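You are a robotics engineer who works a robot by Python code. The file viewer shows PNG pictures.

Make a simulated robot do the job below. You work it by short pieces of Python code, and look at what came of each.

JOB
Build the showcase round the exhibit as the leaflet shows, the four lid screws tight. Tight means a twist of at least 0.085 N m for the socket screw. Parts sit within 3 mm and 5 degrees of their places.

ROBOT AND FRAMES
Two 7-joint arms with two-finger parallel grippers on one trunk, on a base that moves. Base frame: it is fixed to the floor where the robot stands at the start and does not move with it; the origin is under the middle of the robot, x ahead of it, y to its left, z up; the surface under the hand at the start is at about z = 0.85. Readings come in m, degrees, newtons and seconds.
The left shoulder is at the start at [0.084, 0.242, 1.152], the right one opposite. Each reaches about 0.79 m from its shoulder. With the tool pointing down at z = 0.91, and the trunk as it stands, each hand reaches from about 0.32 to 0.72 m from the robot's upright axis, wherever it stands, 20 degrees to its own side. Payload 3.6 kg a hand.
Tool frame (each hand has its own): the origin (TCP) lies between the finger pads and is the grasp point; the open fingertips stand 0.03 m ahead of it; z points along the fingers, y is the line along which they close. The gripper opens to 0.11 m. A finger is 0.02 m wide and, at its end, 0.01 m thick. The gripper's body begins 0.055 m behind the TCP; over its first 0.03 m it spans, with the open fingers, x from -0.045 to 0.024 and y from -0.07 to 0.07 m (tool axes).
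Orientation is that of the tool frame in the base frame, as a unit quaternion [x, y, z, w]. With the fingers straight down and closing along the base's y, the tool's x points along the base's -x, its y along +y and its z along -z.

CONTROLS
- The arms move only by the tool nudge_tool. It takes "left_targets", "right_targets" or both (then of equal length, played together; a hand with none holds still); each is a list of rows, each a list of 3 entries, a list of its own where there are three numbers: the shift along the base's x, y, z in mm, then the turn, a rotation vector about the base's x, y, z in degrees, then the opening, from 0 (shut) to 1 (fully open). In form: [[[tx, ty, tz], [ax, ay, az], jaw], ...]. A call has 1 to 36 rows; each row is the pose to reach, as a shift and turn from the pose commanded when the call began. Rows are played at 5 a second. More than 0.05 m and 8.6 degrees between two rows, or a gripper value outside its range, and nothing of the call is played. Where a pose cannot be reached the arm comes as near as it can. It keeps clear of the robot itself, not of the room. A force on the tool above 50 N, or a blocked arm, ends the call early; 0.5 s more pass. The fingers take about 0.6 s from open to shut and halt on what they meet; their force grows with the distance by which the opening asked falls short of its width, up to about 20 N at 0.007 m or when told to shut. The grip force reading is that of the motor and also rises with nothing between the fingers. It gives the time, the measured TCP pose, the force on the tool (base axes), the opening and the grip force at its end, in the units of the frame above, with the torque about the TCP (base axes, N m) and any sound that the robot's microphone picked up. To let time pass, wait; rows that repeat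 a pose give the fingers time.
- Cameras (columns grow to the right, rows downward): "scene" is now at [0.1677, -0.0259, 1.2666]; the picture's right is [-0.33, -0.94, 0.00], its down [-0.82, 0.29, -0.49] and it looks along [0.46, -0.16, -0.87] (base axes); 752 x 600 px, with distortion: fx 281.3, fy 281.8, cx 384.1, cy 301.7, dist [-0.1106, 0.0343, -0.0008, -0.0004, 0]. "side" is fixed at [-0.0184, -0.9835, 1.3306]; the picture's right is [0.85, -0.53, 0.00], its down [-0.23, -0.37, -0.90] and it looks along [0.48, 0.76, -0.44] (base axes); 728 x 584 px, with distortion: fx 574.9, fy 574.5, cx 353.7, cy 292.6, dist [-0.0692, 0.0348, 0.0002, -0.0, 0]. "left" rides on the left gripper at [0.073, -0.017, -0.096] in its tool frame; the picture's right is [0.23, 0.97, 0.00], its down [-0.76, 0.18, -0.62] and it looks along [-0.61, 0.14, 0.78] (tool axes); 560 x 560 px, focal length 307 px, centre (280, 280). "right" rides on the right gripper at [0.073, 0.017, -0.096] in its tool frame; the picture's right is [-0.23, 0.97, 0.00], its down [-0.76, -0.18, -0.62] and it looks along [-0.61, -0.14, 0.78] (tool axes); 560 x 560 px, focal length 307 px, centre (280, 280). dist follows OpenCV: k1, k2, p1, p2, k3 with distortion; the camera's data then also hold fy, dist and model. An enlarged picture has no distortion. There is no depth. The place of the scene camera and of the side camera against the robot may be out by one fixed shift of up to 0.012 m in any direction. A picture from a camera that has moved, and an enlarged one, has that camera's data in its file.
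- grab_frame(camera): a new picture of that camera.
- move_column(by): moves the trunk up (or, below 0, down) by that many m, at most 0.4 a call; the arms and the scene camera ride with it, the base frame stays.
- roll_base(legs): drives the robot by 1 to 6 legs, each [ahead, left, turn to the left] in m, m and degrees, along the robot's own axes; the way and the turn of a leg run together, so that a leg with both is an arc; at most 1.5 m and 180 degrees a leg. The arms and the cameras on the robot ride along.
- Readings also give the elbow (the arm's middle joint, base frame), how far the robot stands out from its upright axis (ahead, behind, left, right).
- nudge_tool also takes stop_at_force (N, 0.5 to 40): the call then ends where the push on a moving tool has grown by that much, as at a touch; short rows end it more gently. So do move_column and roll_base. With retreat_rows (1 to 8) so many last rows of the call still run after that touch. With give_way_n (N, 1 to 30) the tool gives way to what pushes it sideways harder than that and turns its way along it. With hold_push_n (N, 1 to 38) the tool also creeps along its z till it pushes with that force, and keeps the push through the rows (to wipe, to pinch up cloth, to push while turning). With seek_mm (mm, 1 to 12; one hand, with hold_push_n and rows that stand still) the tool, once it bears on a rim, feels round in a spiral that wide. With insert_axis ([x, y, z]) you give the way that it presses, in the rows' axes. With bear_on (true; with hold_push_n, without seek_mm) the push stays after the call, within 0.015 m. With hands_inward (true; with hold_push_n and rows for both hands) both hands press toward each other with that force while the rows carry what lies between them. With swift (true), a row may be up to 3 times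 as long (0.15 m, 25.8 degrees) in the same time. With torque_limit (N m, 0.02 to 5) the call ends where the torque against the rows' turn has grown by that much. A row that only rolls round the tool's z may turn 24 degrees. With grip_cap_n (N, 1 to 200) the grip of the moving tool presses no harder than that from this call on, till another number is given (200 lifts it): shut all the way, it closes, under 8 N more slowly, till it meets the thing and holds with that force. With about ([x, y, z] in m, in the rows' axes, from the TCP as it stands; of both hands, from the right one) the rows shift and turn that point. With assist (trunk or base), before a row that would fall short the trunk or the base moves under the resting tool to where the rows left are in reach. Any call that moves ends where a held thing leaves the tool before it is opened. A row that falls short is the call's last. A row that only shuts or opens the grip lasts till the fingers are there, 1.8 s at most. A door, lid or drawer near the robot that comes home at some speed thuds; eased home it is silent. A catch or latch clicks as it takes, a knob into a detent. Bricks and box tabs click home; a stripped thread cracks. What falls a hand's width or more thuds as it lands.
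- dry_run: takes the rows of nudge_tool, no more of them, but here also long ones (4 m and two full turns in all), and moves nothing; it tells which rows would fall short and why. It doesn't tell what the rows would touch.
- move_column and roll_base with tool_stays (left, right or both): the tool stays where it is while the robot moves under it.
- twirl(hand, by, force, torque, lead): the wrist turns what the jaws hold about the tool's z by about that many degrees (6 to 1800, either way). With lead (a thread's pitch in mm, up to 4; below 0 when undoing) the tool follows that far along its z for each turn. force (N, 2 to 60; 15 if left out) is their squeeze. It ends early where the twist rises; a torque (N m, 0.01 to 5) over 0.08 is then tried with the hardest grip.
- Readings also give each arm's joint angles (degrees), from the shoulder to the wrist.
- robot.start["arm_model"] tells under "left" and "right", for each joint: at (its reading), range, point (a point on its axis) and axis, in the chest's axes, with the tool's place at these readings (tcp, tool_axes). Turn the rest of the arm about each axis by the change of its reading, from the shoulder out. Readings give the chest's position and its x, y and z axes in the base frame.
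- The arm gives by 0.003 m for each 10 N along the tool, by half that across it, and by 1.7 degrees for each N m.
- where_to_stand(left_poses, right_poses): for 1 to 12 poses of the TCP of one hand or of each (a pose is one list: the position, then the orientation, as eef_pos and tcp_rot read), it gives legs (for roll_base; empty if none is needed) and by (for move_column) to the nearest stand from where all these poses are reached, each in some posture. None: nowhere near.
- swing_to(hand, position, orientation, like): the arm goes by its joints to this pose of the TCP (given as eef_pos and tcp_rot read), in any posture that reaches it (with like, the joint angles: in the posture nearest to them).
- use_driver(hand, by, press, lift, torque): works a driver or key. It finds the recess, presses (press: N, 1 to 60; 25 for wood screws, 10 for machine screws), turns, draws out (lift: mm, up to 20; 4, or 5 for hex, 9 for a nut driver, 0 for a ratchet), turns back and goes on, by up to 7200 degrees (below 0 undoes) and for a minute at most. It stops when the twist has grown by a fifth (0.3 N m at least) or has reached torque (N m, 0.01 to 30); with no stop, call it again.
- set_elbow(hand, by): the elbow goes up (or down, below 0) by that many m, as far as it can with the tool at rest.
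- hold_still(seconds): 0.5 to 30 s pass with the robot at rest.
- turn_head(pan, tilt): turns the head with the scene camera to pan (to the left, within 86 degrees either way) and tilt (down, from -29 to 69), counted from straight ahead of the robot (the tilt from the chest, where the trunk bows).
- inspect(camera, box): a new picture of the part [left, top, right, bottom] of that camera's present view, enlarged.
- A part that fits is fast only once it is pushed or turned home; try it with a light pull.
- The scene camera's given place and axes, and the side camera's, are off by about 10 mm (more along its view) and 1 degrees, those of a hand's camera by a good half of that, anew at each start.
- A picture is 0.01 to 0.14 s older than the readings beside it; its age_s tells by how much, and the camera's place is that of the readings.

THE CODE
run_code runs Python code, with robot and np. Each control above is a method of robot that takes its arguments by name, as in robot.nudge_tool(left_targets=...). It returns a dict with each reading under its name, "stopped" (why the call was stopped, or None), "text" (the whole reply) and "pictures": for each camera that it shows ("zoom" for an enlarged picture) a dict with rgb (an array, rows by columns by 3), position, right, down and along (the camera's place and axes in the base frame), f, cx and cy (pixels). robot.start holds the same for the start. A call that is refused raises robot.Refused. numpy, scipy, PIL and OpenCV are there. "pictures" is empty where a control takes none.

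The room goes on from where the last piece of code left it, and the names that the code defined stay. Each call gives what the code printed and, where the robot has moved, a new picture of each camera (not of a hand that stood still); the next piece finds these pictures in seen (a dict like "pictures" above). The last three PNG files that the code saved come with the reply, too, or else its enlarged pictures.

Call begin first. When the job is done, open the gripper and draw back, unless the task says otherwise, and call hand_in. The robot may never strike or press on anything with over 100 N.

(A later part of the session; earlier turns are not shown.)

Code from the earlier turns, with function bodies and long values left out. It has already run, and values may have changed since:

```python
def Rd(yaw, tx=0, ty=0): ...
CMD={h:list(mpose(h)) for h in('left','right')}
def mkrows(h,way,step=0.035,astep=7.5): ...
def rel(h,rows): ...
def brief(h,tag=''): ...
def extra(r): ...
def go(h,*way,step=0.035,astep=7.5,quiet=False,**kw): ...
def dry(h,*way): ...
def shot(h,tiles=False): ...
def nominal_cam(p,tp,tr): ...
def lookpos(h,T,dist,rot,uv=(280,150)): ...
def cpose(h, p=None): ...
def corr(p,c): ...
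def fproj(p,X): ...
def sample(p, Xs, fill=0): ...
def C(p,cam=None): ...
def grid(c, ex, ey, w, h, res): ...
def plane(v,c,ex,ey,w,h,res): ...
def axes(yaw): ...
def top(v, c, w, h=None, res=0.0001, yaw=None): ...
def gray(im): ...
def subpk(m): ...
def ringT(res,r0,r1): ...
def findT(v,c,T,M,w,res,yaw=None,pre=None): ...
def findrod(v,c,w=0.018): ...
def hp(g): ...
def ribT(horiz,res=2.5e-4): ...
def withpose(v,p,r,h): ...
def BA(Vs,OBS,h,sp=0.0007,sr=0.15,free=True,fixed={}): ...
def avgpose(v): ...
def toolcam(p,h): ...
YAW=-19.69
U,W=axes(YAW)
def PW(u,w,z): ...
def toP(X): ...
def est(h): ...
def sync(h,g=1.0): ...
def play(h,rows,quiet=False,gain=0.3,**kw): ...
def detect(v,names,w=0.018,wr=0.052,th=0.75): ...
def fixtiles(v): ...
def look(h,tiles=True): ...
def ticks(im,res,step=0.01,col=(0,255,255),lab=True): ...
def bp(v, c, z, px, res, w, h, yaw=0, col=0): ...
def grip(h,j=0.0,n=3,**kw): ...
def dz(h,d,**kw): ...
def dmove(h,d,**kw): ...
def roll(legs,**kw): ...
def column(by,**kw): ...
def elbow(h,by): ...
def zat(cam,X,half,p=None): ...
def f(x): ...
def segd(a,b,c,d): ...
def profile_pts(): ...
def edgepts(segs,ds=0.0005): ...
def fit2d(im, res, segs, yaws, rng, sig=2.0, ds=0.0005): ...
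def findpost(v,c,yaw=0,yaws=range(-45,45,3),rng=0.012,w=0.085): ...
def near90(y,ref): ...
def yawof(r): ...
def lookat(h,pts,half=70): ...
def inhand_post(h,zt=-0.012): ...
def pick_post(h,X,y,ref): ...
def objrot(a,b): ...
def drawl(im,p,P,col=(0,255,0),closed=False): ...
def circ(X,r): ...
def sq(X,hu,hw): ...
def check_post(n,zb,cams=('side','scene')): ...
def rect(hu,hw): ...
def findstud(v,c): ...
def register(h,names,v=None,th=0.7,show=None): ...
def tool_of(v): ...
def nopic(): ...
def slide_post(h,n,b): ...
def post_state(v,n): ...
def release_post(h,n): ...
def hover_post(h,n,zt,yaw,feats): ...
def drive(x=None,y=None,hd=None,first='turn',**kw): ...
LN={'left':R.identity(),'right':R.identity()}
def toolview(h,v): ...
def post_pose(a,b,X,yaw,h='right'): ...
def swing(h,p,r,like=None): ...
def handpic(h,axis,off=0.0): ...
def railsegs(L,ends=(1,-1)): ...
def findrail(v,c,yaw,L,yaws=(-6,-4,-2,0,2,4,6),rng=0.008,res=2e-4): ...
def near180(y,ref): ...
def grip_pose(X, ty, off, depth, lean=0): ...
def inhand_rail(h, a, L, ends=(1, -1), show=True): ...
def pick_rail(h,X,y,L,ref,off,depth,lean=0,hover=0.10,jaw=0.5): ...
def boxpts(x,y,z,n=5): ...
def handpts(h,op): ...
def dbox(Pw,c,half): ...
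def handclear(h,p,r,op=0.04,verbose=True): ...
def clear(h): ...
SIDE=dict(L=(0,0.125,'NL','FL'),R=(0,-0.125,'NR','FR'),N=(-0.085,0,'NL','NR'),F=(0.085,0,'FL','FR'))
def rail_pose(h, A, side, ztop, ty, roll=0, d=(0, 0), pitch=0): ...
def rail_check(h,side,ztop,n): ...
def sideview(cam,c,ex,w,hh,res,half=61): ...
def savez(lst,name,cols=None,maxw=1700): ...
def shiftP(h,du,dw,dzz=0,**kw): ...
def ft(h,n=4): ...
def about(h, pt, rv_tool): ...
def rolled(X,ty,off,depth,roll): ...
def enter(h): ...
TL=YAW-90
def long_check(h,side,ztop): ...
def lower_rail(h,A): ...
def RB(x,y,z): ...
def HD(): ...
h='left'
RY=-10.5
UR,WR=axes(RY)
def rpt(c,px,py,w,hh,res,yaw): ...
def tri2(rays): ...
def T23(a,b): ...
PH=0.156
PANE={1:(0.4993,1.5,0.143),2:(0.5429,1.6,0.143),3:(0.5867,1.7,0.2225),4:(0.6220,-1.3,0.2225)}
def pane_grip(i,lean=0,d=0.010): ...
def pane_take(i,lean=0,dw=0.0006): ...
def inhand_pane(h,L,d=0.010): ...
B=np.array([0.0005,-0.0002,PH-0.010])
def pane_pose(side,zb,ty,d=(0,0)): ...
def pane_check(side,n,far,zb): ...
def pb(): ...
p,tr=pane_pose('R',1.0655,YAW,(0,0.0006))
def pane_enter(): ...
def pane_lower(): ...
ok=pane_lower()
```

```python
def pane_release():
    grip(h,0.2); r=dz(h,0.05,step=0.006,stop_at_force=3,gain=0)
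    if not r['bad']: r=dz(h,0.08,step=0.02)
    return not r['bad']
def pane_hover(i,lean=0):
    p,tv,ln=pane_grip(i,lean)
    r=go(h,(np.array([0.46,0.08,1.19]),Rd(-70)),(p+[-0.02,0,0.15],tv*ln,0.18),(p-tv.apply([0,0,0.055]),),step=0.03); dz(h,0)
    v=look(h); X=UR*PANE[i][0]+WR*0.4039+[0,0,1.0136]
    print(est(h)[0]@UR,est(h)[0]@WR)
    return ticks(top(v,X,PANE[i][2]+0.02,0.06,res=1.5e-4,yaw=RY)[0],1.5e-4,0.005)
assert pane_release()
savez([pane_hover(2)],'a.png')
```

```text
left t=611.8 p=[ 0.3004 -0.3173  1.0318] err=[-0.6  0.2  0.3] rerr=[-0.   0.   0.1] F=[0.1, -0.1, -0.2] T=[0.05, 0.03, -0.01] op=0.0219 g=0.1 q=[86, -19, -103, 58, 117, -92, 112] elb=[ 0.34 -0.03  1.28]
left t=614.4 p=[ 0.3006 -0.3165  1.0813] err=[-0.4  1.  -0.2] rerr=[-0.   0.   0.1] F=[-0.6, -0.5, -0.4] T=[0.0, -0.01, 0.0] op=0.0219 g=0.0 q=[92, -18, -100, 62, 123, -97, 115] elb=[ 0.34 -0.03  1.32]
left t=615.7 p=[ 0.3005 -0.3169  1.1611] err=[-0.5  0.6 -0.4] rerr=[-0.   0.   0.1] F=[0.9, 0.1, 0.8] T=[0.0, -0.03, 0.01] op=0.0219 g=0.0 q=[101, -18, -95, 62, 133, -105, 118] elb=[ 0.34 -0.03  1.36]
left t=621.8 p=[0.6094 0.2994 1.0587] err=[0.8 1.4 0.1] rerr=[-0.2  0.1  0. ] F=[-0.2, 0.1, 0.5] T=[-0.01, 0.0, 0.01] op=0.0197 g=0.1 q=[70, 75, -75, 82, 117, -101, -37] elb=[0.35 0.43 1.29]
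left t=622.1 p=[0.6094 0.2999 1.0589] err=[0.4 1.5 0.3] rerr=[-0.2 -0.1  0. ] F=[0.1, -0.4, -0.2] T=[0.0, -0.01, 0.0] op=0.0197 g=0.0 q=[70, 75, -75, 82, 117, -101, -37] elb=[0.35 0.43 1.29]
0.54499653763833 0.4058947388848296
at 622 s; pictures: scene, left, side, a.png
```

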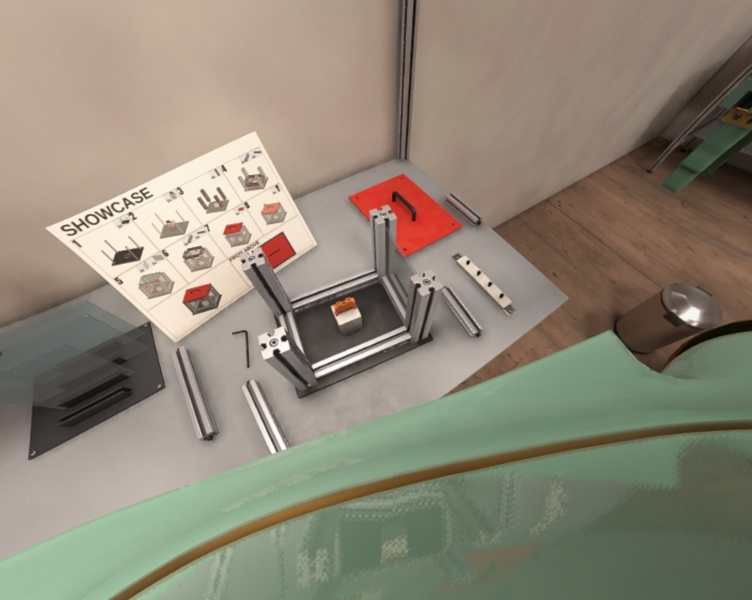

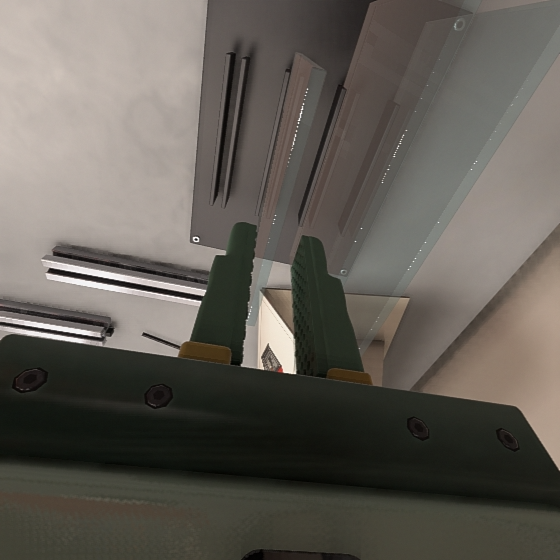

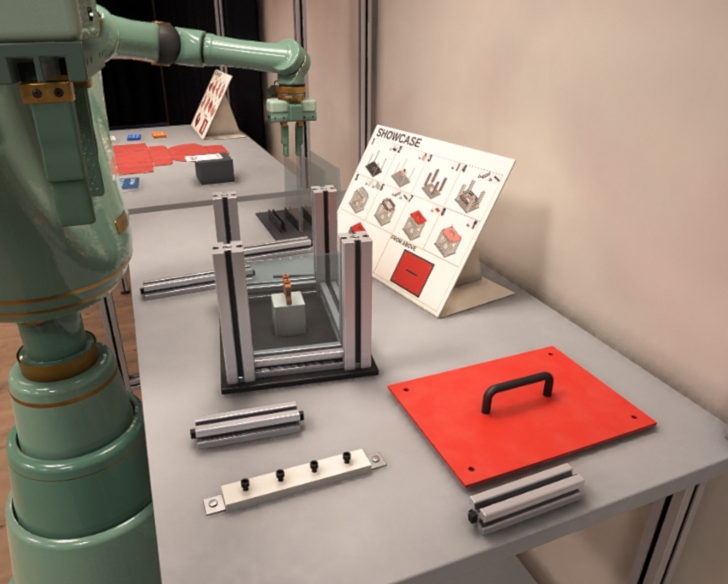

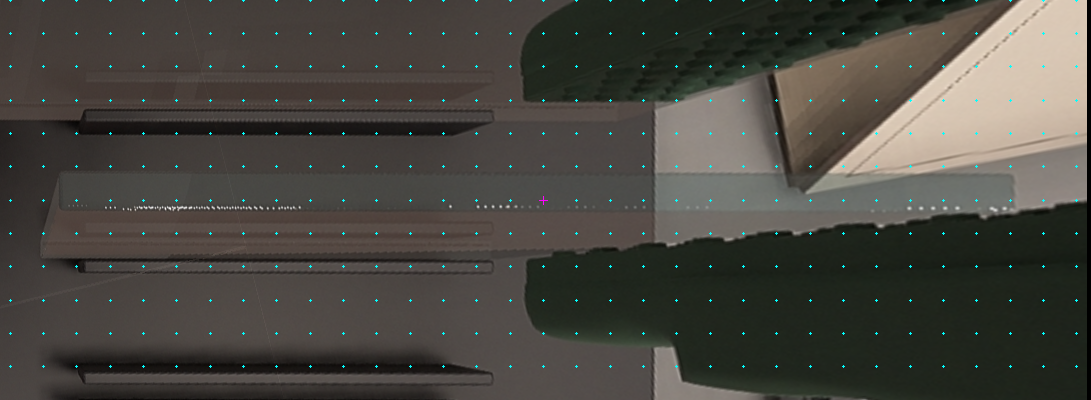

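```python
PANE[2]=(0.5433,1.6,0.143)
assert pane_take(2)
r=go(h,(CMD[h][0]+[-0.03,0.005,0.03],Rd(RY-90)),(np.array([0.53,0.27,1.25]),),step=0.02)
dz(h,0); ims=inhand_pane(h,0.143)
p,tr=pane_pose('L',1.09,YAW)
r=go(h,(np.array([0.49,0.10,1.255]),Rd(-70)),(p+[0,0,0.01],tr),step=0.025,astep=5); 
p,tr=pane_pose('L',1.067,YAW); go(h,(p+[0,0,0.012],tr),step=0.01); go(h,(p,tr),step=0.004,stop_at_force=3,gain=0); print(pb())
savez(pane_check('L','NL','FL',pb()[2])[:5]+ims[:2],'a.png',3)
```

```text
left t=624.8 p=[0.6067 0.2987 1.002 ] err=[-0.9 -0.1 -1.6] rerr=[-0.2 -0.   0.1] F=[0.2, 0.3, -0.7] T=[0.0, 0.01, -0.02] op=0.0197 g=0.0 q=[64, 73, -76, 79, 112, -91, -42] elb=[0.36 0.42 1.27]
before (array([-0.0575, -0.0471,  0.185 ]), array([-0.0252, -0.0037,  0.01  ]))
left t=627.0 p=[0.6071 0.2981 1.0057] err=[-0.2 -0.7  2.5] rerr=[-0.2 -0.   0. ] F=[-0.5, 0.2, -0.5] T=[-0.02, -0.03, -0.04] op=0.0056 g=19.8 q=[64, 73, -76, 79, 112, -91, -42] elb=[0.36 0.42 1.27]
after (array([0.0147, 0.1221, 0.02  ]), array([ 0.0047,  0.0017, -0.01  ]))
left t=629.4 p=[0.6066 0.2988 1.0157] err=[-1.   0.1  0.5] rerr=[-0.2 -0.   0.1] F=[0.1, 0.0, -1.7] T=[0.0, 0.0, 0.01] op=0.0056 g=19.9 q=[65, 73, -75, 80, 113, -93, -41] elb=[0.36 0.42 1.27]
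left t=631.2 p=[0.6087 0.2988 1.0475] err=[ 0.2  0.3 -0.7] rerr=[-0.2 -0.   0.1] F=[0.1, -0.4, -2.5] T=[0.01, 0.02, 0.0] op=0.0056 g=20.0 q=[68, 75, -74, 82, 116, -100, -38] elb=[0.36 0.42 1.28]
lifted (array([ 0.1188,  0.0638, -1.8067]), array([ 0.0005, -0.0211,  0.0133]))
left t=635.8 p=[0.53   0.2702 1.2499] err=[ 0.   0.2 -0.1] rerr=[0.2 0.1 0.1] F=[0.3, 0.3, -1.6] T=[0.02, 0.02, 0.03] op=0.0056 g=20.0 q=[90, 82, -65, 104, 154, -146, 6] elb=[0.33 0.45 1.33]
left t=636.1 p=[0.5308 0.2695 1.2514] err=[ 0.7 -0.6  1.5] rerr=[0.1 0.1 0.1] F=[-1.1, 0.3, -1.8] T=[0.0, 0.0, -0.02] op=0.0056 g=20.1 q=[90, 82, -65, 104, 154, -146, 6] elb=[0.33 0.45 1.34]
left t=640.3 p=[ 0.3838 -0.0794  1.2444] err=[-1.8  2.3 -1.6] rerr=[ 0.4  0.2 -0. ] F=[0.0, 0.3, -1.4] T=[-0.03, 0.03, 0.03] op=0.0056 g=20.4 q=[113, 29, -92, 110, 145, -111, 122] elb=[0.44 0.2  1.42]
left t=641.2 p=[ 0.385  -0.0822  1.2266] err=[-0.6 -0.5  1.6] rerr=[ 0.4  0.1 -0.2] F=[0.1, 0.1, -2.2] T=[-0.03, -0.01, 0.02] op=0.0056 g=20.1 q=[110, 30, -93, 111, 142, -110, 122] elb=[0.44 0.2  1.41]
left t=642.5 p=[ 0.3859 -0.0824  1.2132] err=[ 0.3 -0.7  0.2] rerr=[-0.5  0.1 -0.2] F=[-1.0, 0.0, -1.6] T=[-0.02, 0.02, -0.02] op=0.0056 g=19.7 q=[109, 30, -93, 112, 139, -108, 121] elb=[0.44 0.2  1.4 ]
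[0.0005 0.1229 1.0674]
picture scaled to (1397, 1950)
at 643 s; pictures: scene, left, side, a.png
```

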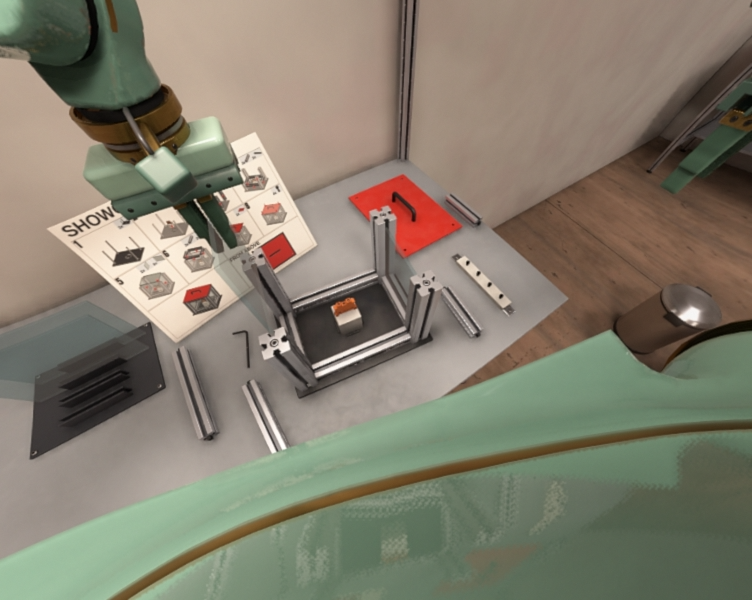

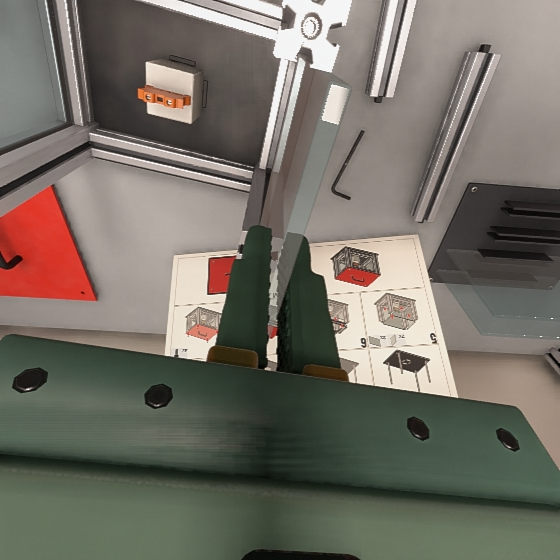

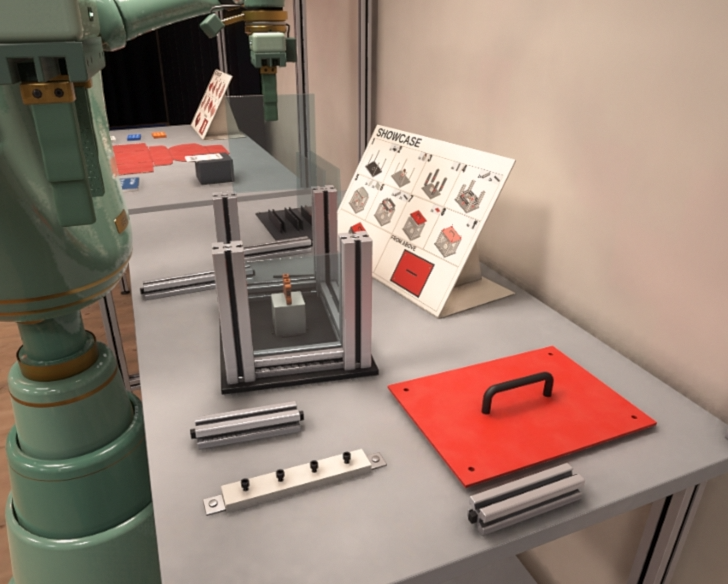

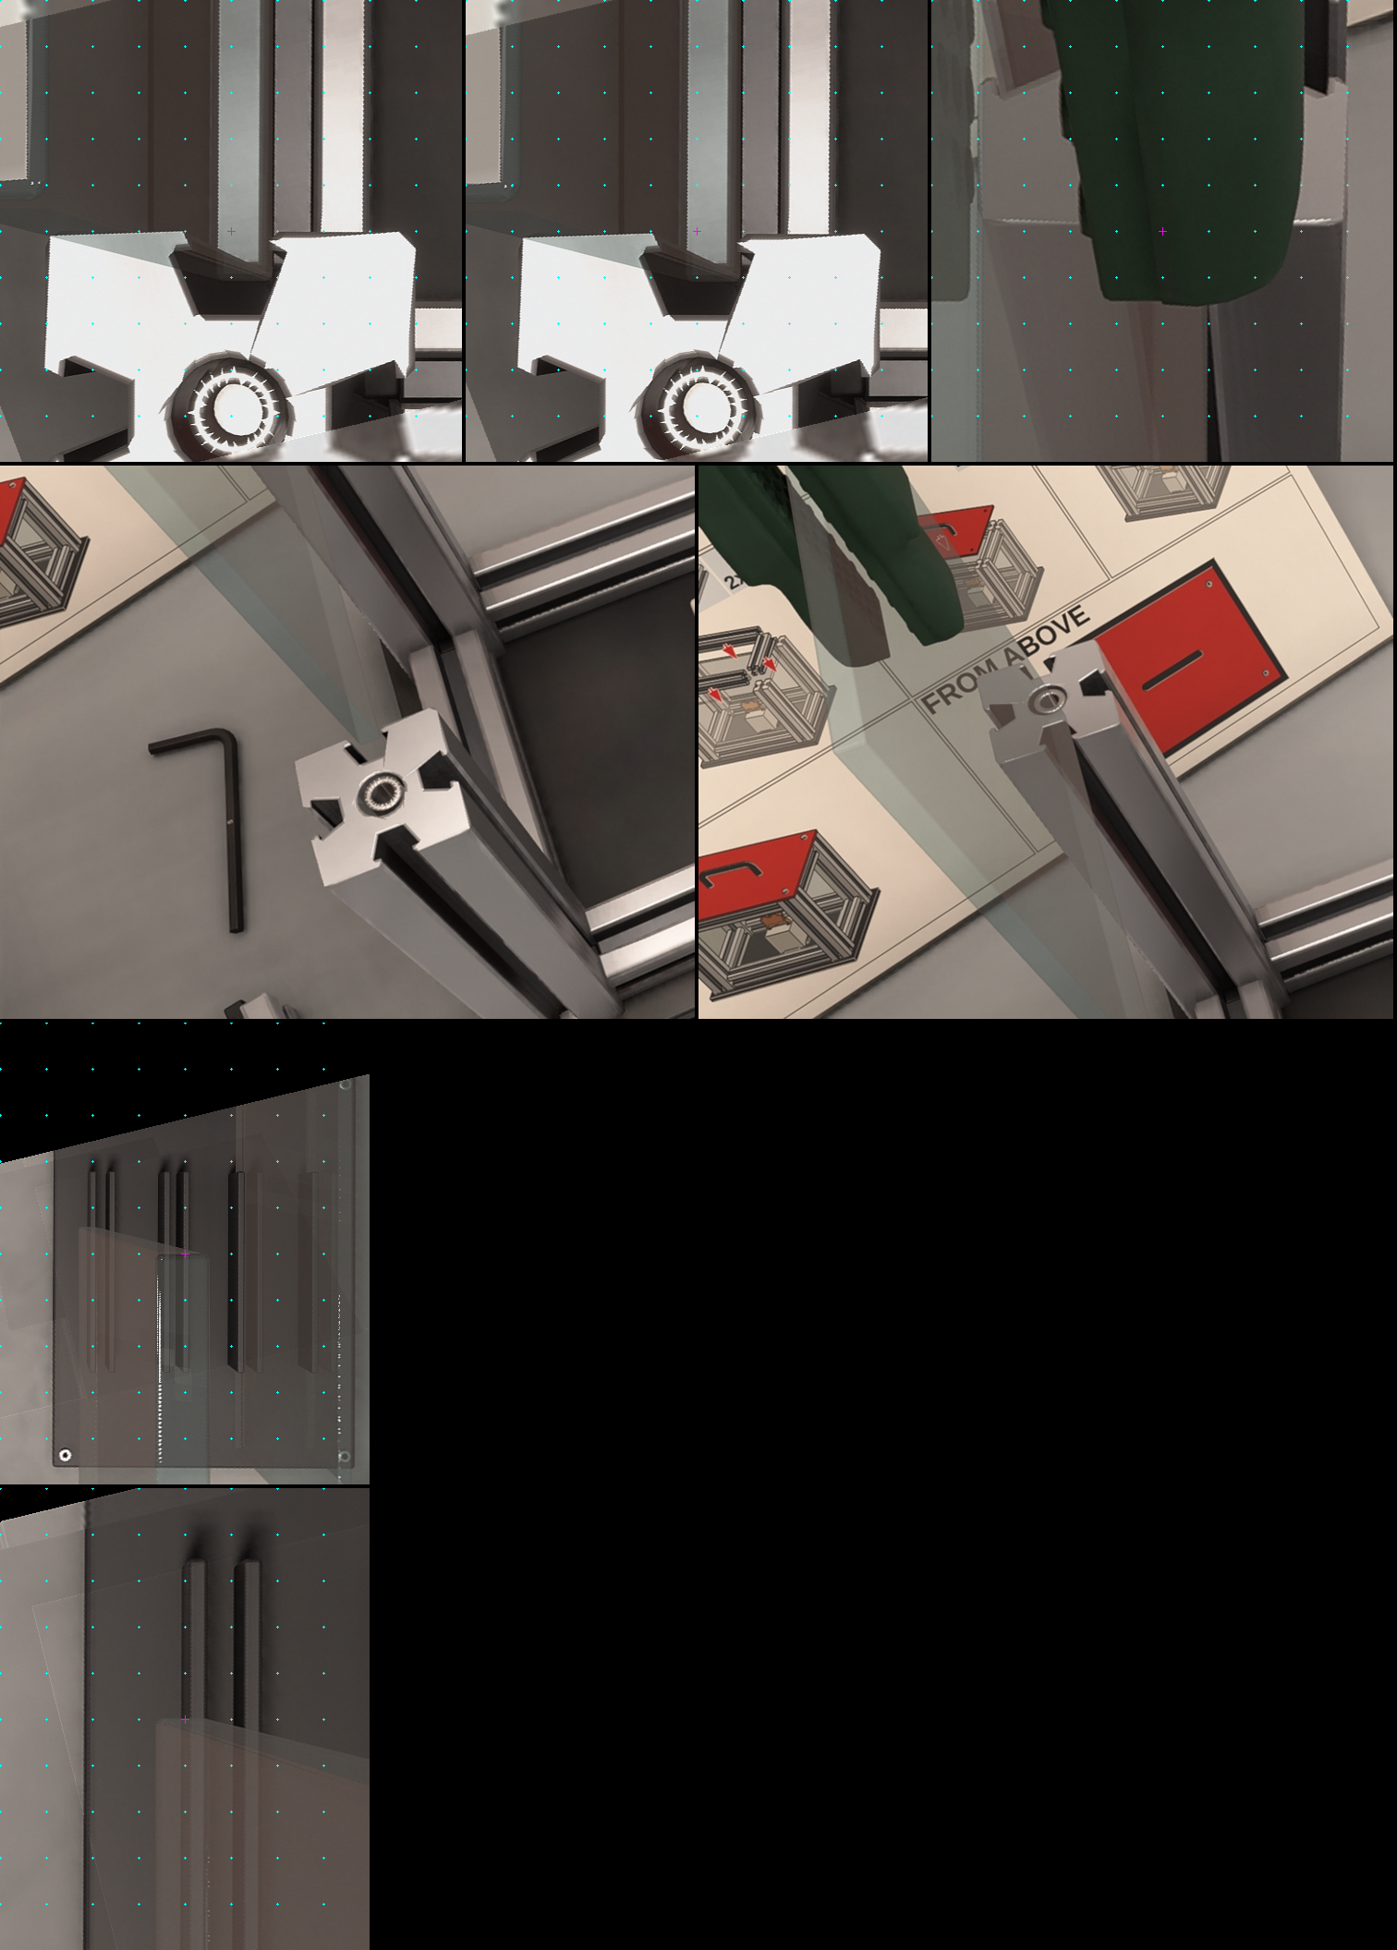

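```python
shiftP(h,-0.8,1.5,-2); print(pb())
savez(pane_check('L','NL','FL',pb()[2])[:5],'a.png',3)
```

```text
left t=643.2 p=[ 0.3847 -0.0803  1.2109] err=[-0.6 -0.3 -0.1] rerr=[-0.5  0.1 -0.2] F=[0.6, 0.0, -1.5] T=[0.0, 0.01, 0.03] op=0.0056 g=19.8 q=[108, 30, -93, 113, 138, -108, 122] elb=[0.44 0.2  1.4 ]
[-0.0011  0.1249  1.0647]
at 643 s; pictures: scene, side, a.png
```

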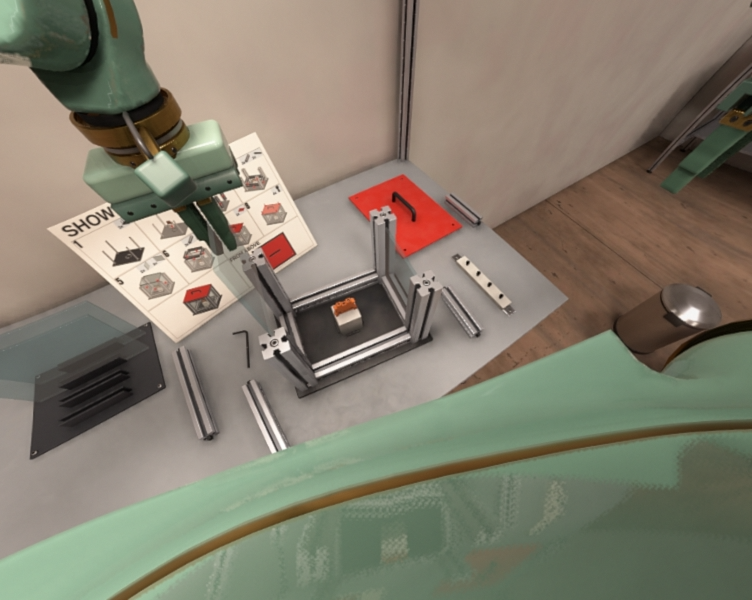

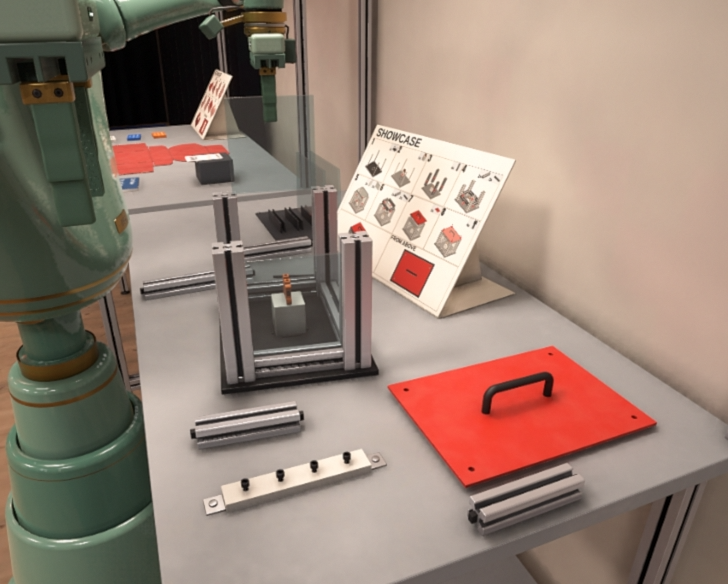

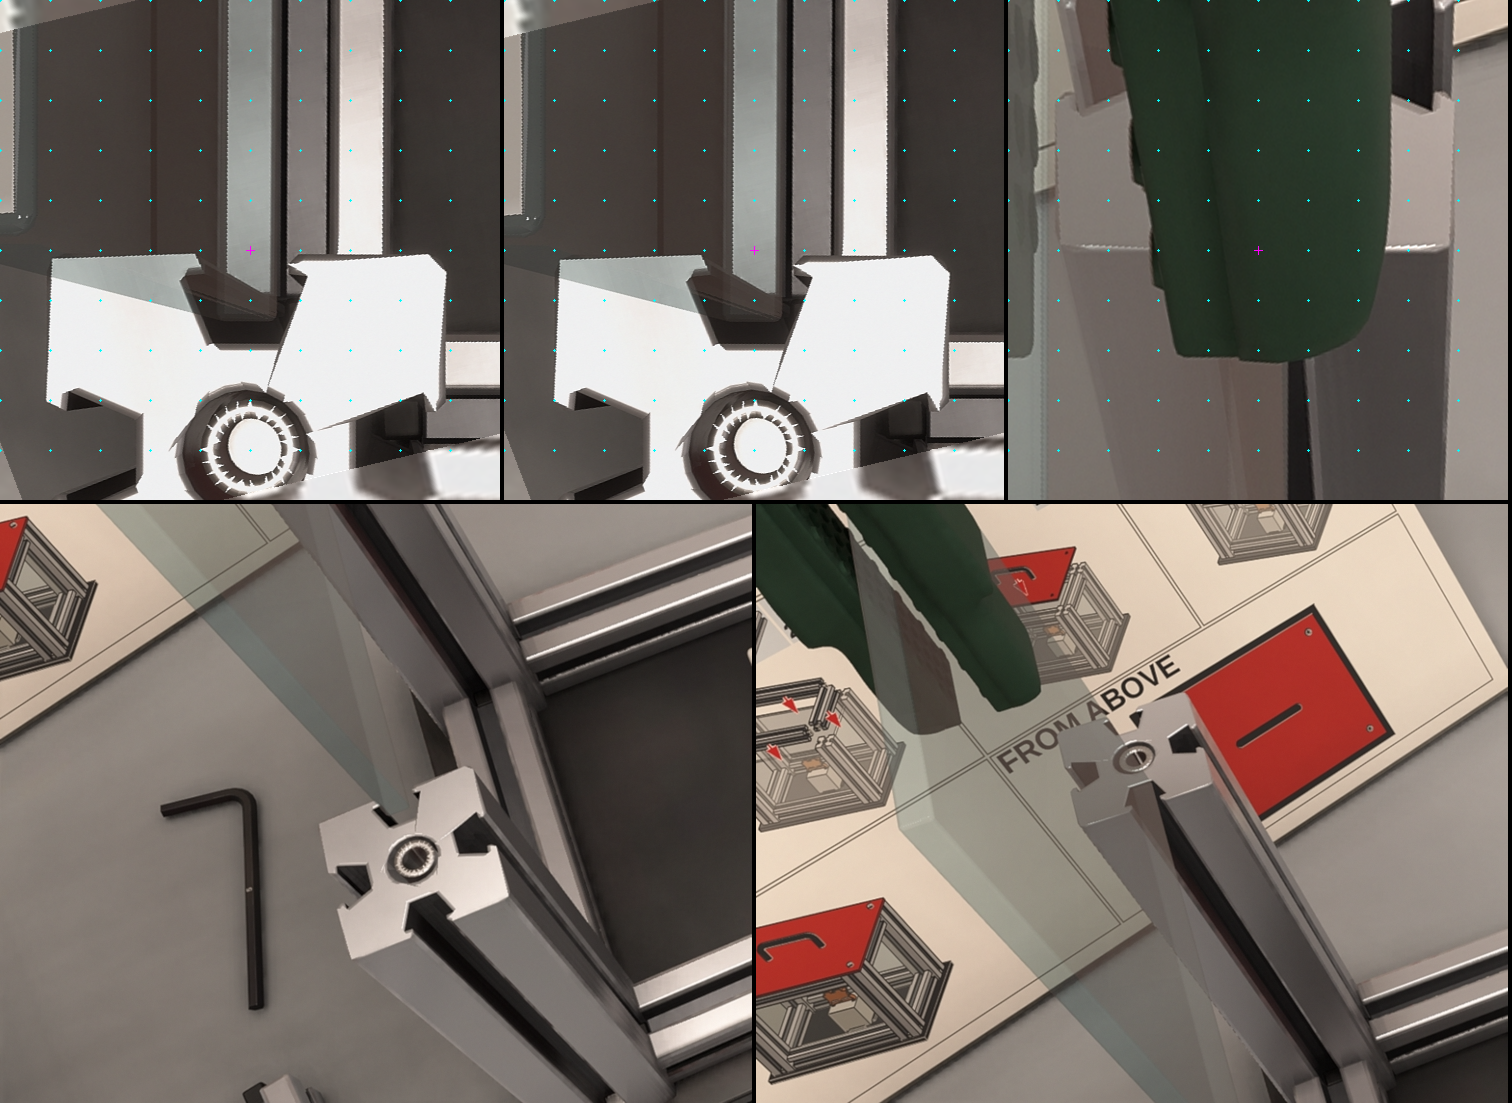

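```python
shiftP(h,0.3,0.2,0,quiet=True)
ok=pane_enter()
if ok: ok=pane_lower()
print(ok)
savez([zat('scene',PW(0.03,0.125,0.93),62)['rgb'],zat('side',PW(0,0.125,0.96),90)['rgb']],'a.png',3)
```

```text
left t=645.4 p=[ 0.3861 -0.0812  1.2035] err=[ 0.4 -1.3  0.5] rerr=[-0.5  0.1 -0.2] F=[0.6, -0.4, -1.5] T=[-0.02, -0.01, -0.03] op=0.0056 g=20.0 q=[107, 30, -94, 113, 137, -107, 121] elb=[0.44 0.2  1.4 ]
left t=646.8 p=[ 0.3872 -0.0802  1.1839] err=[ 1.5 -0.3  0.9] rerr=[-0.5  0.1 -0.2] F=[0.5, -0.3, -2.0] T=[0.01, 0.02, -0.01] op=0.0056 g=19.5 q=[105, 30, -94, 113, 133, -106, 121] elb=[0.45 0.2  1.38]
[0.0005 0.1258 1.0373]
left t=652.9 p=[ 0.3855 -0.0803  1.043 ] err=[-0.2 -0.4  0.3] rerr=[-0.5  0.1 -0.2] F=[0.2, 0.1, -1.5] T=[0.0, -0.01, 0.02] op=0.0056 g=19.6 q=[85, 30, -98, 112, 108, -97, 118] elb=[0.45 0.2  1.28]
[-0.0008  0.1252  0.8962]
   >> stopped in row 14 (left hand): the force on the tool changed by as much as was asked; the commanded pose now lies on the row's line, as far along as the tool got
STOP left t=656.1 p=[ 0.3862 -0.0807  1.0309] err=[  0.5  -0.8 -11.8] rerr=[-0.5  0.1 -0.2] F=[-0.2, 0.4, -0.6] T=[0.02, 0.0, -0.01] op=0.0056 g=20.3 q=[84, 30, -99, 111, 107, -96, 117] elb=[0.45 0.2  1.27]
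[0.0001 0.1251 0.8847]
True
at 656 s; pictures: scene, left, side, a.png
```

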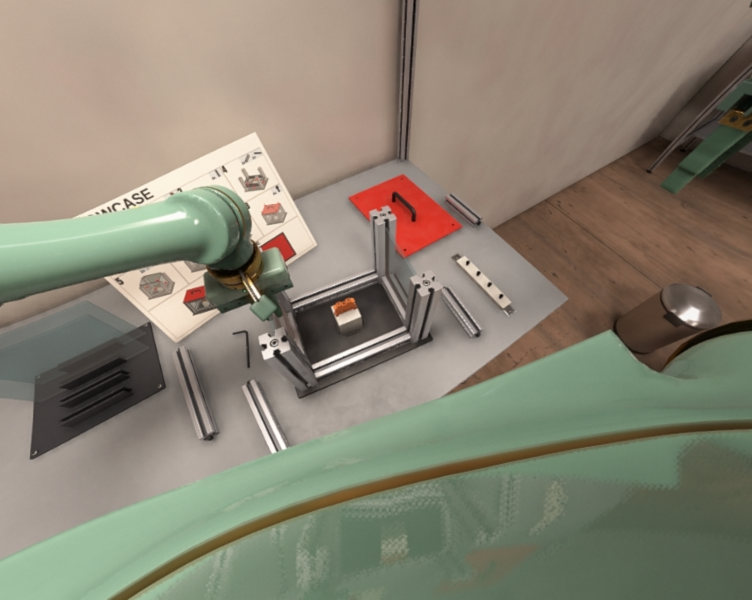

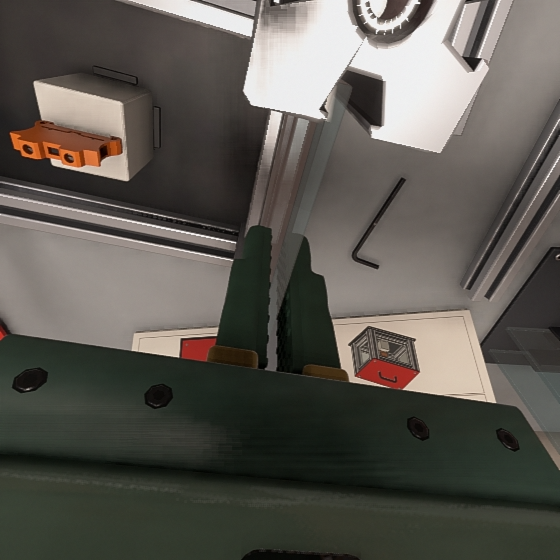

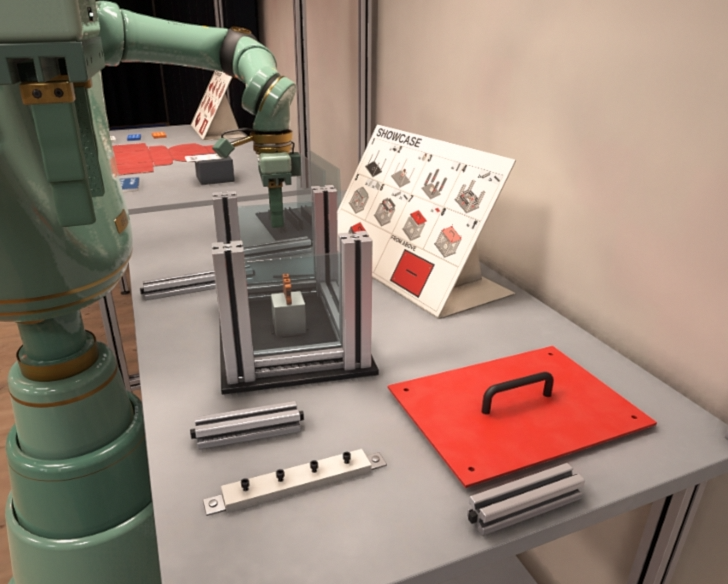

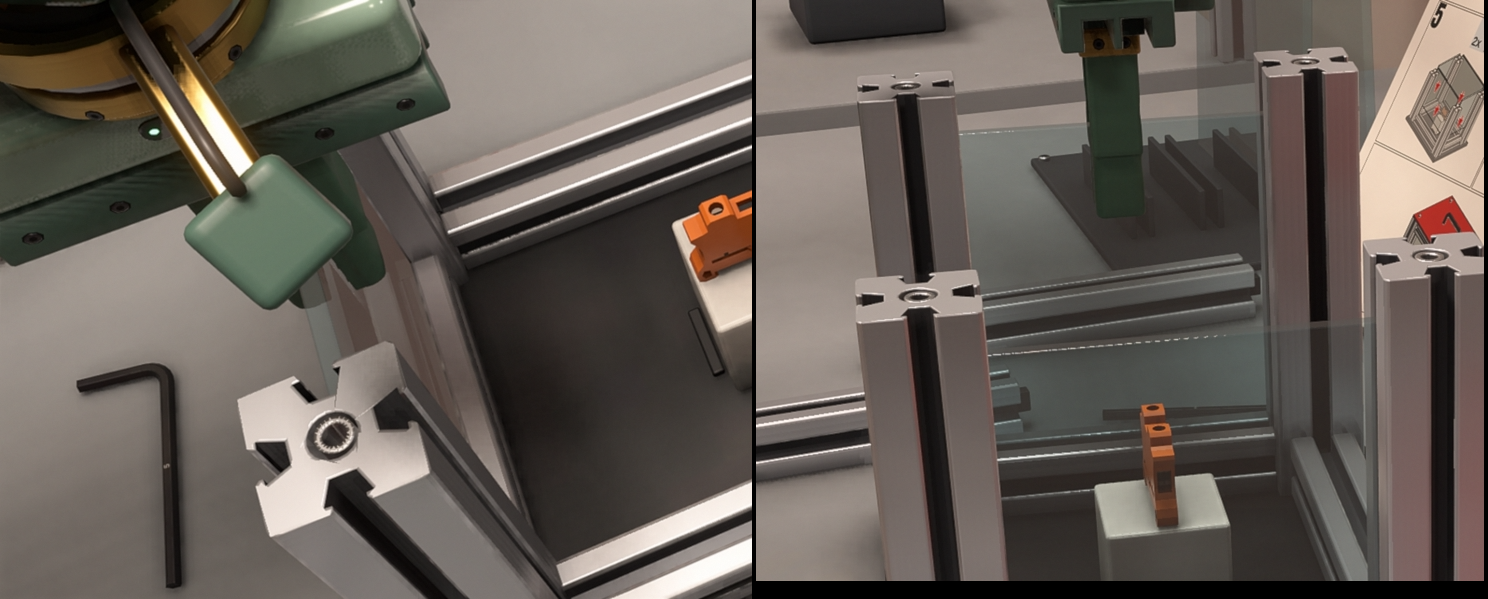

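```python
assert pane_release()
savez([pane_hover(3,12)],'a.png')
```

```text
left t=657.1 p=[ 0.3857 -0.0803  1.0306] err=[-0.1  0.3 -0.1] rerr=[ 0.1  0.  -0. ] F=[0.1, -0.3, -0.5] T=[-0.02, -0.01, 0.0] op=0.0219 g=0.1 q=[84, 30, -99, 111, 106, -96, 117] elb=[0.45 0.2  1.27]
left t=659.5 p=[ 0.3857 -0.0806  1.0799] err=[-0.1 -0.  -0.8] rerr=[ 0.1  0.  -0. ] F=[-0.1, -0.1, 0.5] T=[0.01, -0.03, -0.01] op=0.0219 g=0.1 q=[91, 30, -98, 113, 115, -99, 119] elb=[0.45 0.2  1.31]
left t=660.8 p=[ 0.3848 -0.0815  1.1589] err=[-1.  -0.9 -1.8] rerr=[ 0.1  0.  -0. ] F=[-0.1, 0.5, -0.5] T=[0.0, 0.04, 0.0] op=0.0219 g=0.0 q=[102, 31, -96, 114, 129, -104, 121] elb=[0.45 0.2  1.37]
left t=665.5 p=[0.6523 0.2901 1.0589] err=[0.5 0.1 0.3] rerr=[0.1 0.  0.1] F=[-0.1, -0.2, 0.8] T=[0.04, 0.01, 0.02] op=0.0194 g=0.0 q=[72, 64, -73, 72, 108, -111, -32] elb=[0.39 0.38 1.27]
left t=665.9 p=[0.6523 0.29   1.0593] err=[ 0.3 -0.1  0.6] rerr=[ 0.  -0.1  0. ] F=[0.1, -0.3, 0.0] T=[0.0, 0.01, 0.02] op=0.0194 g=0.2 q=[72, 64, -73, 72, 108, -111, -32] elb=[0.39 0.38 1.27]
0.5879701539165666 0.4045856846826094
at 666 s; pictures: scene, left, side, a.png
```

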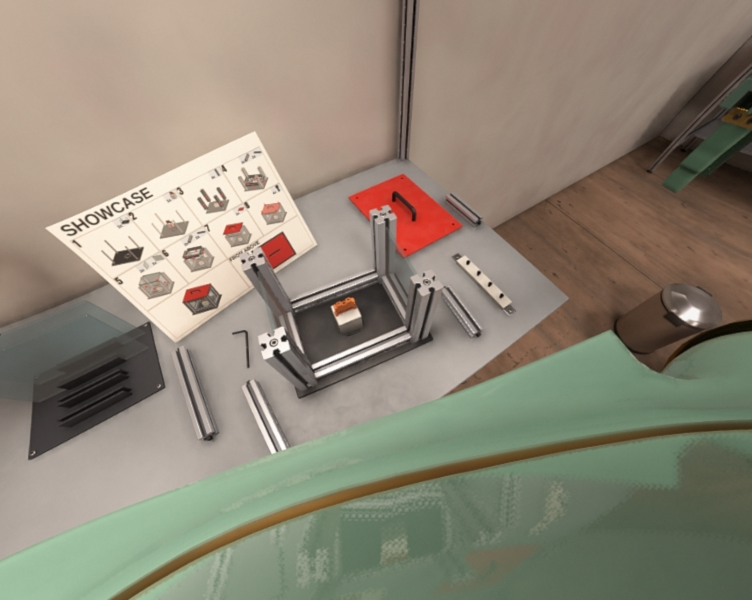

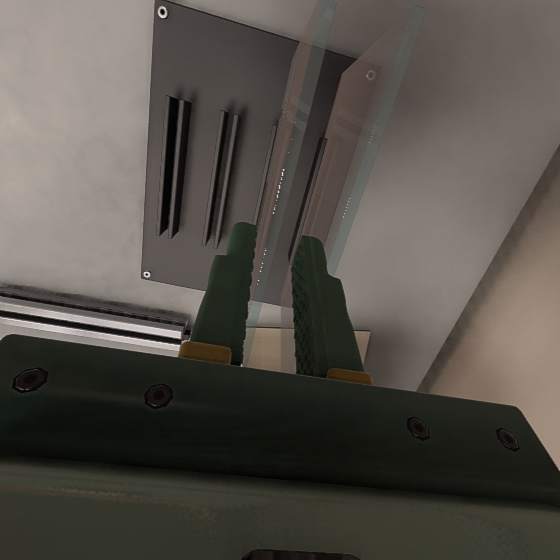

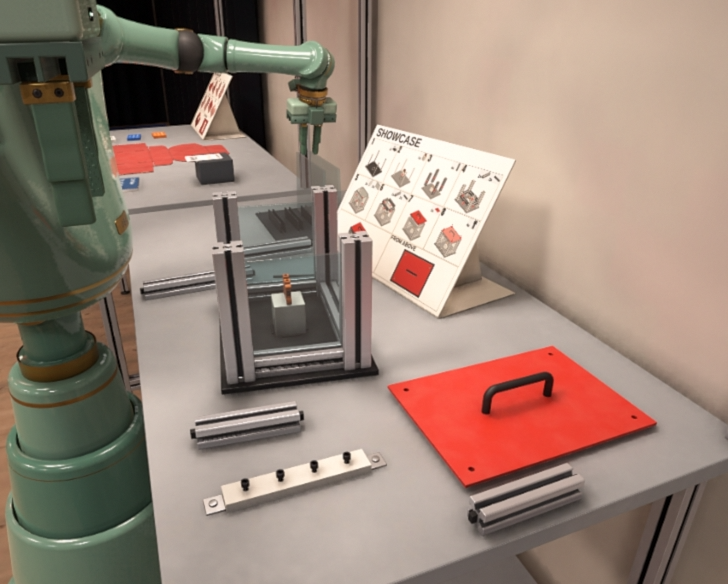

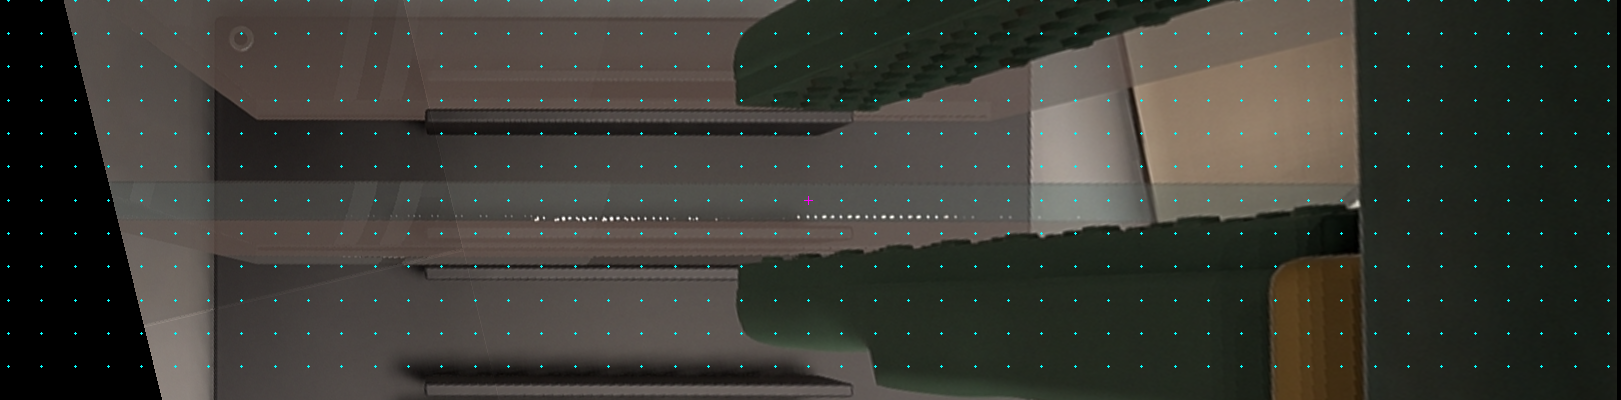

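```python
assert pane_take(3,12,0.0004)
r=go(h,(CMD[h][0]+[-0.03,0.005,0.03],Rd(RY-90)*LN[h]),(np.array([0.55,0.28,1.25]),),step=0.02)
dz(h,0); ims=inhand_pane(h,0.2225)
B=np.array([0.0,-0.0002,PH-0.010])
p,tr=pane_pose('F',1.10,TL)
way=[(np.array([0.49,0.05,1.255]),Rd(-105)*LN[h]),(p,tr)]
dry(h,*way,(p-[0,0,0.22],))
savez(ims[1:],'a.png')
```

```text
left t=668.5 p=[0.6506 0.291  1.0033] err=[ 0.3  0.3 -0.3] rerr=[-0.  -0.3  0. ] F=[-0.3, 0.5, -0.7] T=[-0.02, -0.02, 0.03] op=0.0194 g=0.1 q=[66, 62, -73, 68, 102, -102, -36] elb=[0.39 0.37 1.25]
before (array([ 0.2175, -0.3258, -0.095 ]), array([-0.0044, -0.0175, -0.01  ]))
left t=670.8 p=[0.6507 0.291  1.0032] err=[ 0.6  0.3 -0.5] rerr=[ 0.1 -0.  -0. ] F=[-0.7, 0.6, 0.7] T=[0.03, 0.01, -0.07] op=0.0058 g=19.9 q=[66, 62, -73, 68, 102, -102, -37] elb=[0.39 0.37 1.25]
after (array([-0.4885,  0.2819,  0.46  ]), array([-0.0057,  0.0457, -0.09  ]))
left t=672.9 p=[0.6509 0.2896 1.0155] err=[ 0.4 -1.1 -0.2] rerr=[ 0.2 -0.1  0. ] F=[-0.6, 1.1, -2.4] T=[0.03, 0.03, -0.04] op=0.0058 g=19.9 q=[67, 62, -73, 69, 103, -104, -35] elb=[0.39 0.37 1.25]
left t=674.7 p=[0.653  0.2891 1.0496] err=[ 1.6 -1.4  0.9] rerr=[ 0.2 -0.1  0. ] F=[-0.6, -0.9, -2.1] T=[-0.01, -0.03, 0.03] op=0.0058 g=19.7 q=[70, 64, -72, 71, 106, -110, -33] elb=[0.39 0.38 1.27]
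lifted (array([ 0.1198, -0.028 , -2.4133]), array([ 0.0139, -0.0092,  0.0067]))
left t=679.3 p=[0.55   0.2803 1.2507] err=[0.  0.3 0.7] rerr=[-0.  -0.3  0.1] F=[0.0, -0.1, -2.8] T=[0.0, 0.02, 0.0] op=0.0058 g=19.6 q=[100, 78, -78, 102, 152, -155, 12] elb=[0.35 0.43 1.35]
left t=679.6 p=[0.5509 0.2808 1.2502] err=[1.3 0.7 0.1] rerr=[-0.1 -0.1  0.1] F=[0.4, -0.2, -2.0] T=[0.01, 0.0, 0.04] op=0.0058 g=19.8 q=[100, 78, -78, 102, 152, -155, 12] elb=[0.35 0.43 1.34]
every row is in reach
at 680 s; pictures: scene, left, side, a.png
```

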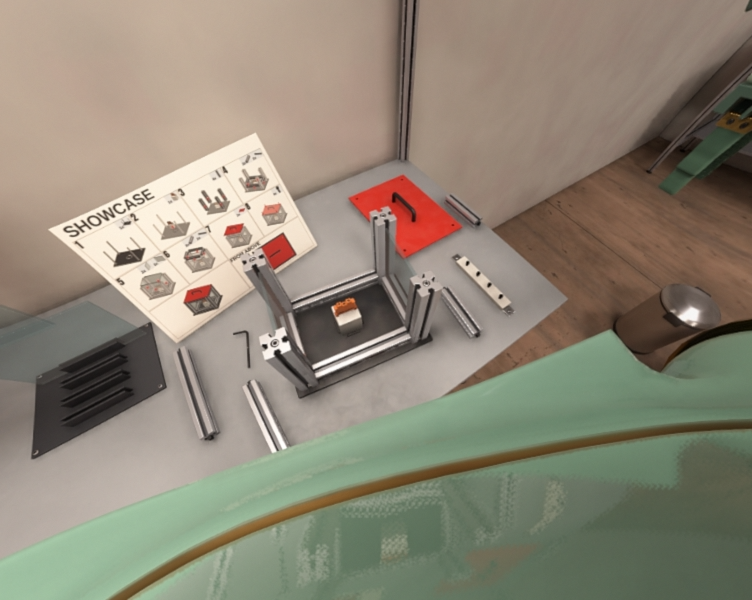

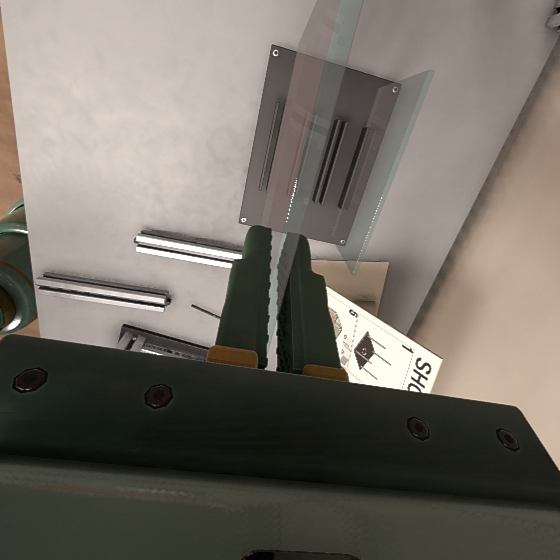

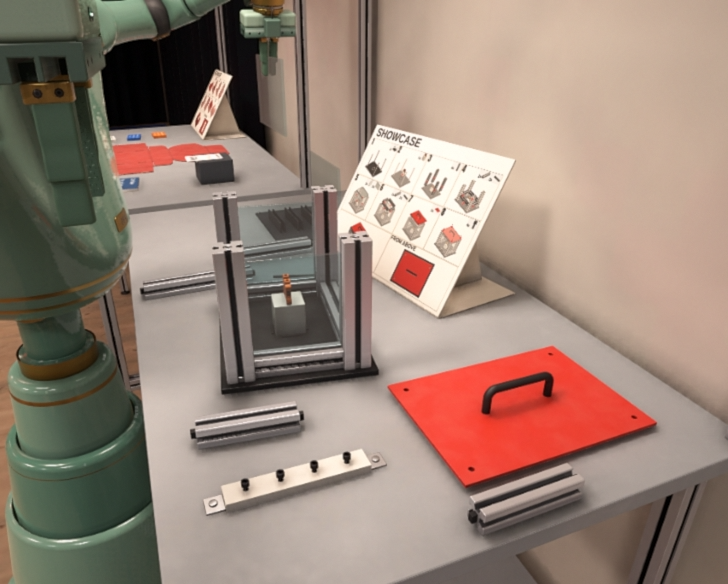

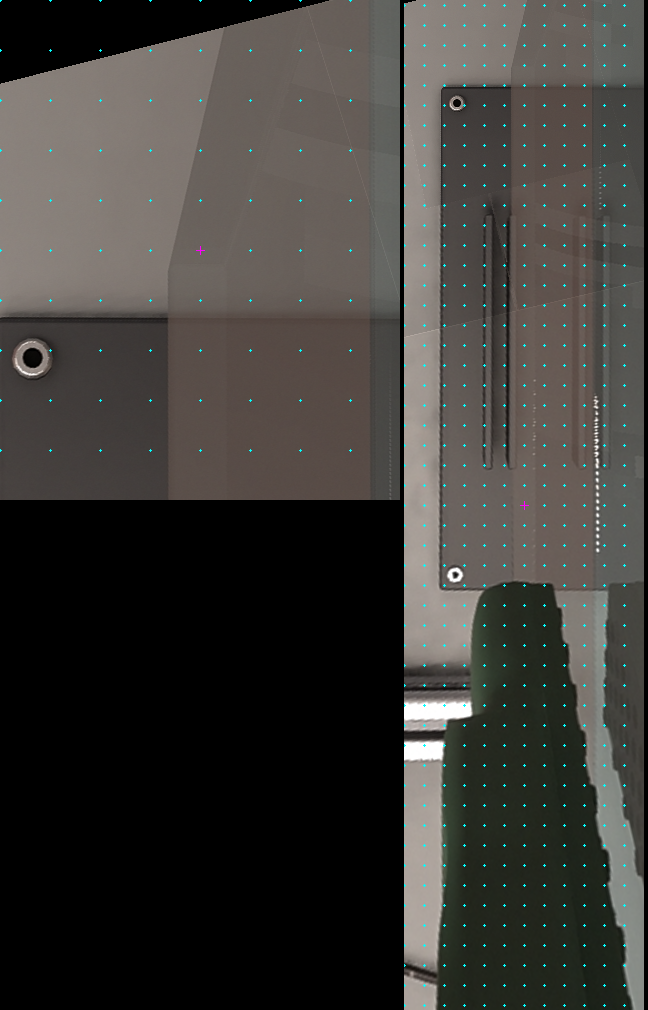

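```python
B=np.array([-0.0015,-0.0003,PH-0.010])
p,tr=pane_pose('F',1.10,TL)
r=go(h,way[0],(p,tr),step=0.025,astep=5)
p,tr=pane_pose('F',1.066,TL); go(h,(p+[0,0,0.012],tr),step=0.01); go(h,(p,tr),step=0.004,stop_at_force=3,gain=0); print(pb())
def pane_check2(side,zb):
    ims=pane_check(side,side+'L',side+'R',zb); u=SIDE[side][0]
    return ims[:2]+[sideview('side',PW(u,-0.111,1.065),U,0.06,0.06,1.25e-4,61)]+ims[3:5]
savez(pane_check2('F',pb()[2]),'a.png',3)
```

```text
left t=684.6 p=[ 0.4225 -0.2274  1.2454] err=[-1.2 -0.7 -0.6] rerr=[ 0.1 -0.   0.2] F=[0.2, -0.3, -1.7] T=[-0.03, -0.07, 0.03] op=0.0058 g=20.2 q=[108, -5, -94, 59, 150, -132, 28] elb=[0.38 0.02 1.41]
left t=685.7 p=[ 0.4252 -0.2285  1.2236] err=[ 1.5 -1.8 -0.4] rerr=[0.2 0.  0.2] F=[0.1, 0.4, -2.1] T=[0.0, 0.02, 0.0] op=0.0058 g=19.3 q=[105, -5, -94, 60, 146, -130, 28] elb=[0.38 0.02 1.39]
left t=686.6 p=[ 0.4245 -0.2269  1.2128] err=[ 0.8 -0.2  0.8] rerr=[0.2 0.  0.2] F=[-0.4, 0.2, -2.3] T=[-0.01, 0.01, 0.02] op=0.0058 g=20.2 q=[104, -4, -94, 62, 144, -129, 28] elb=[0.39 0.02 1.39]
[0.0851 0.0004 1.0663]
at 687 s; pictures: scene, left, side, a.png
```

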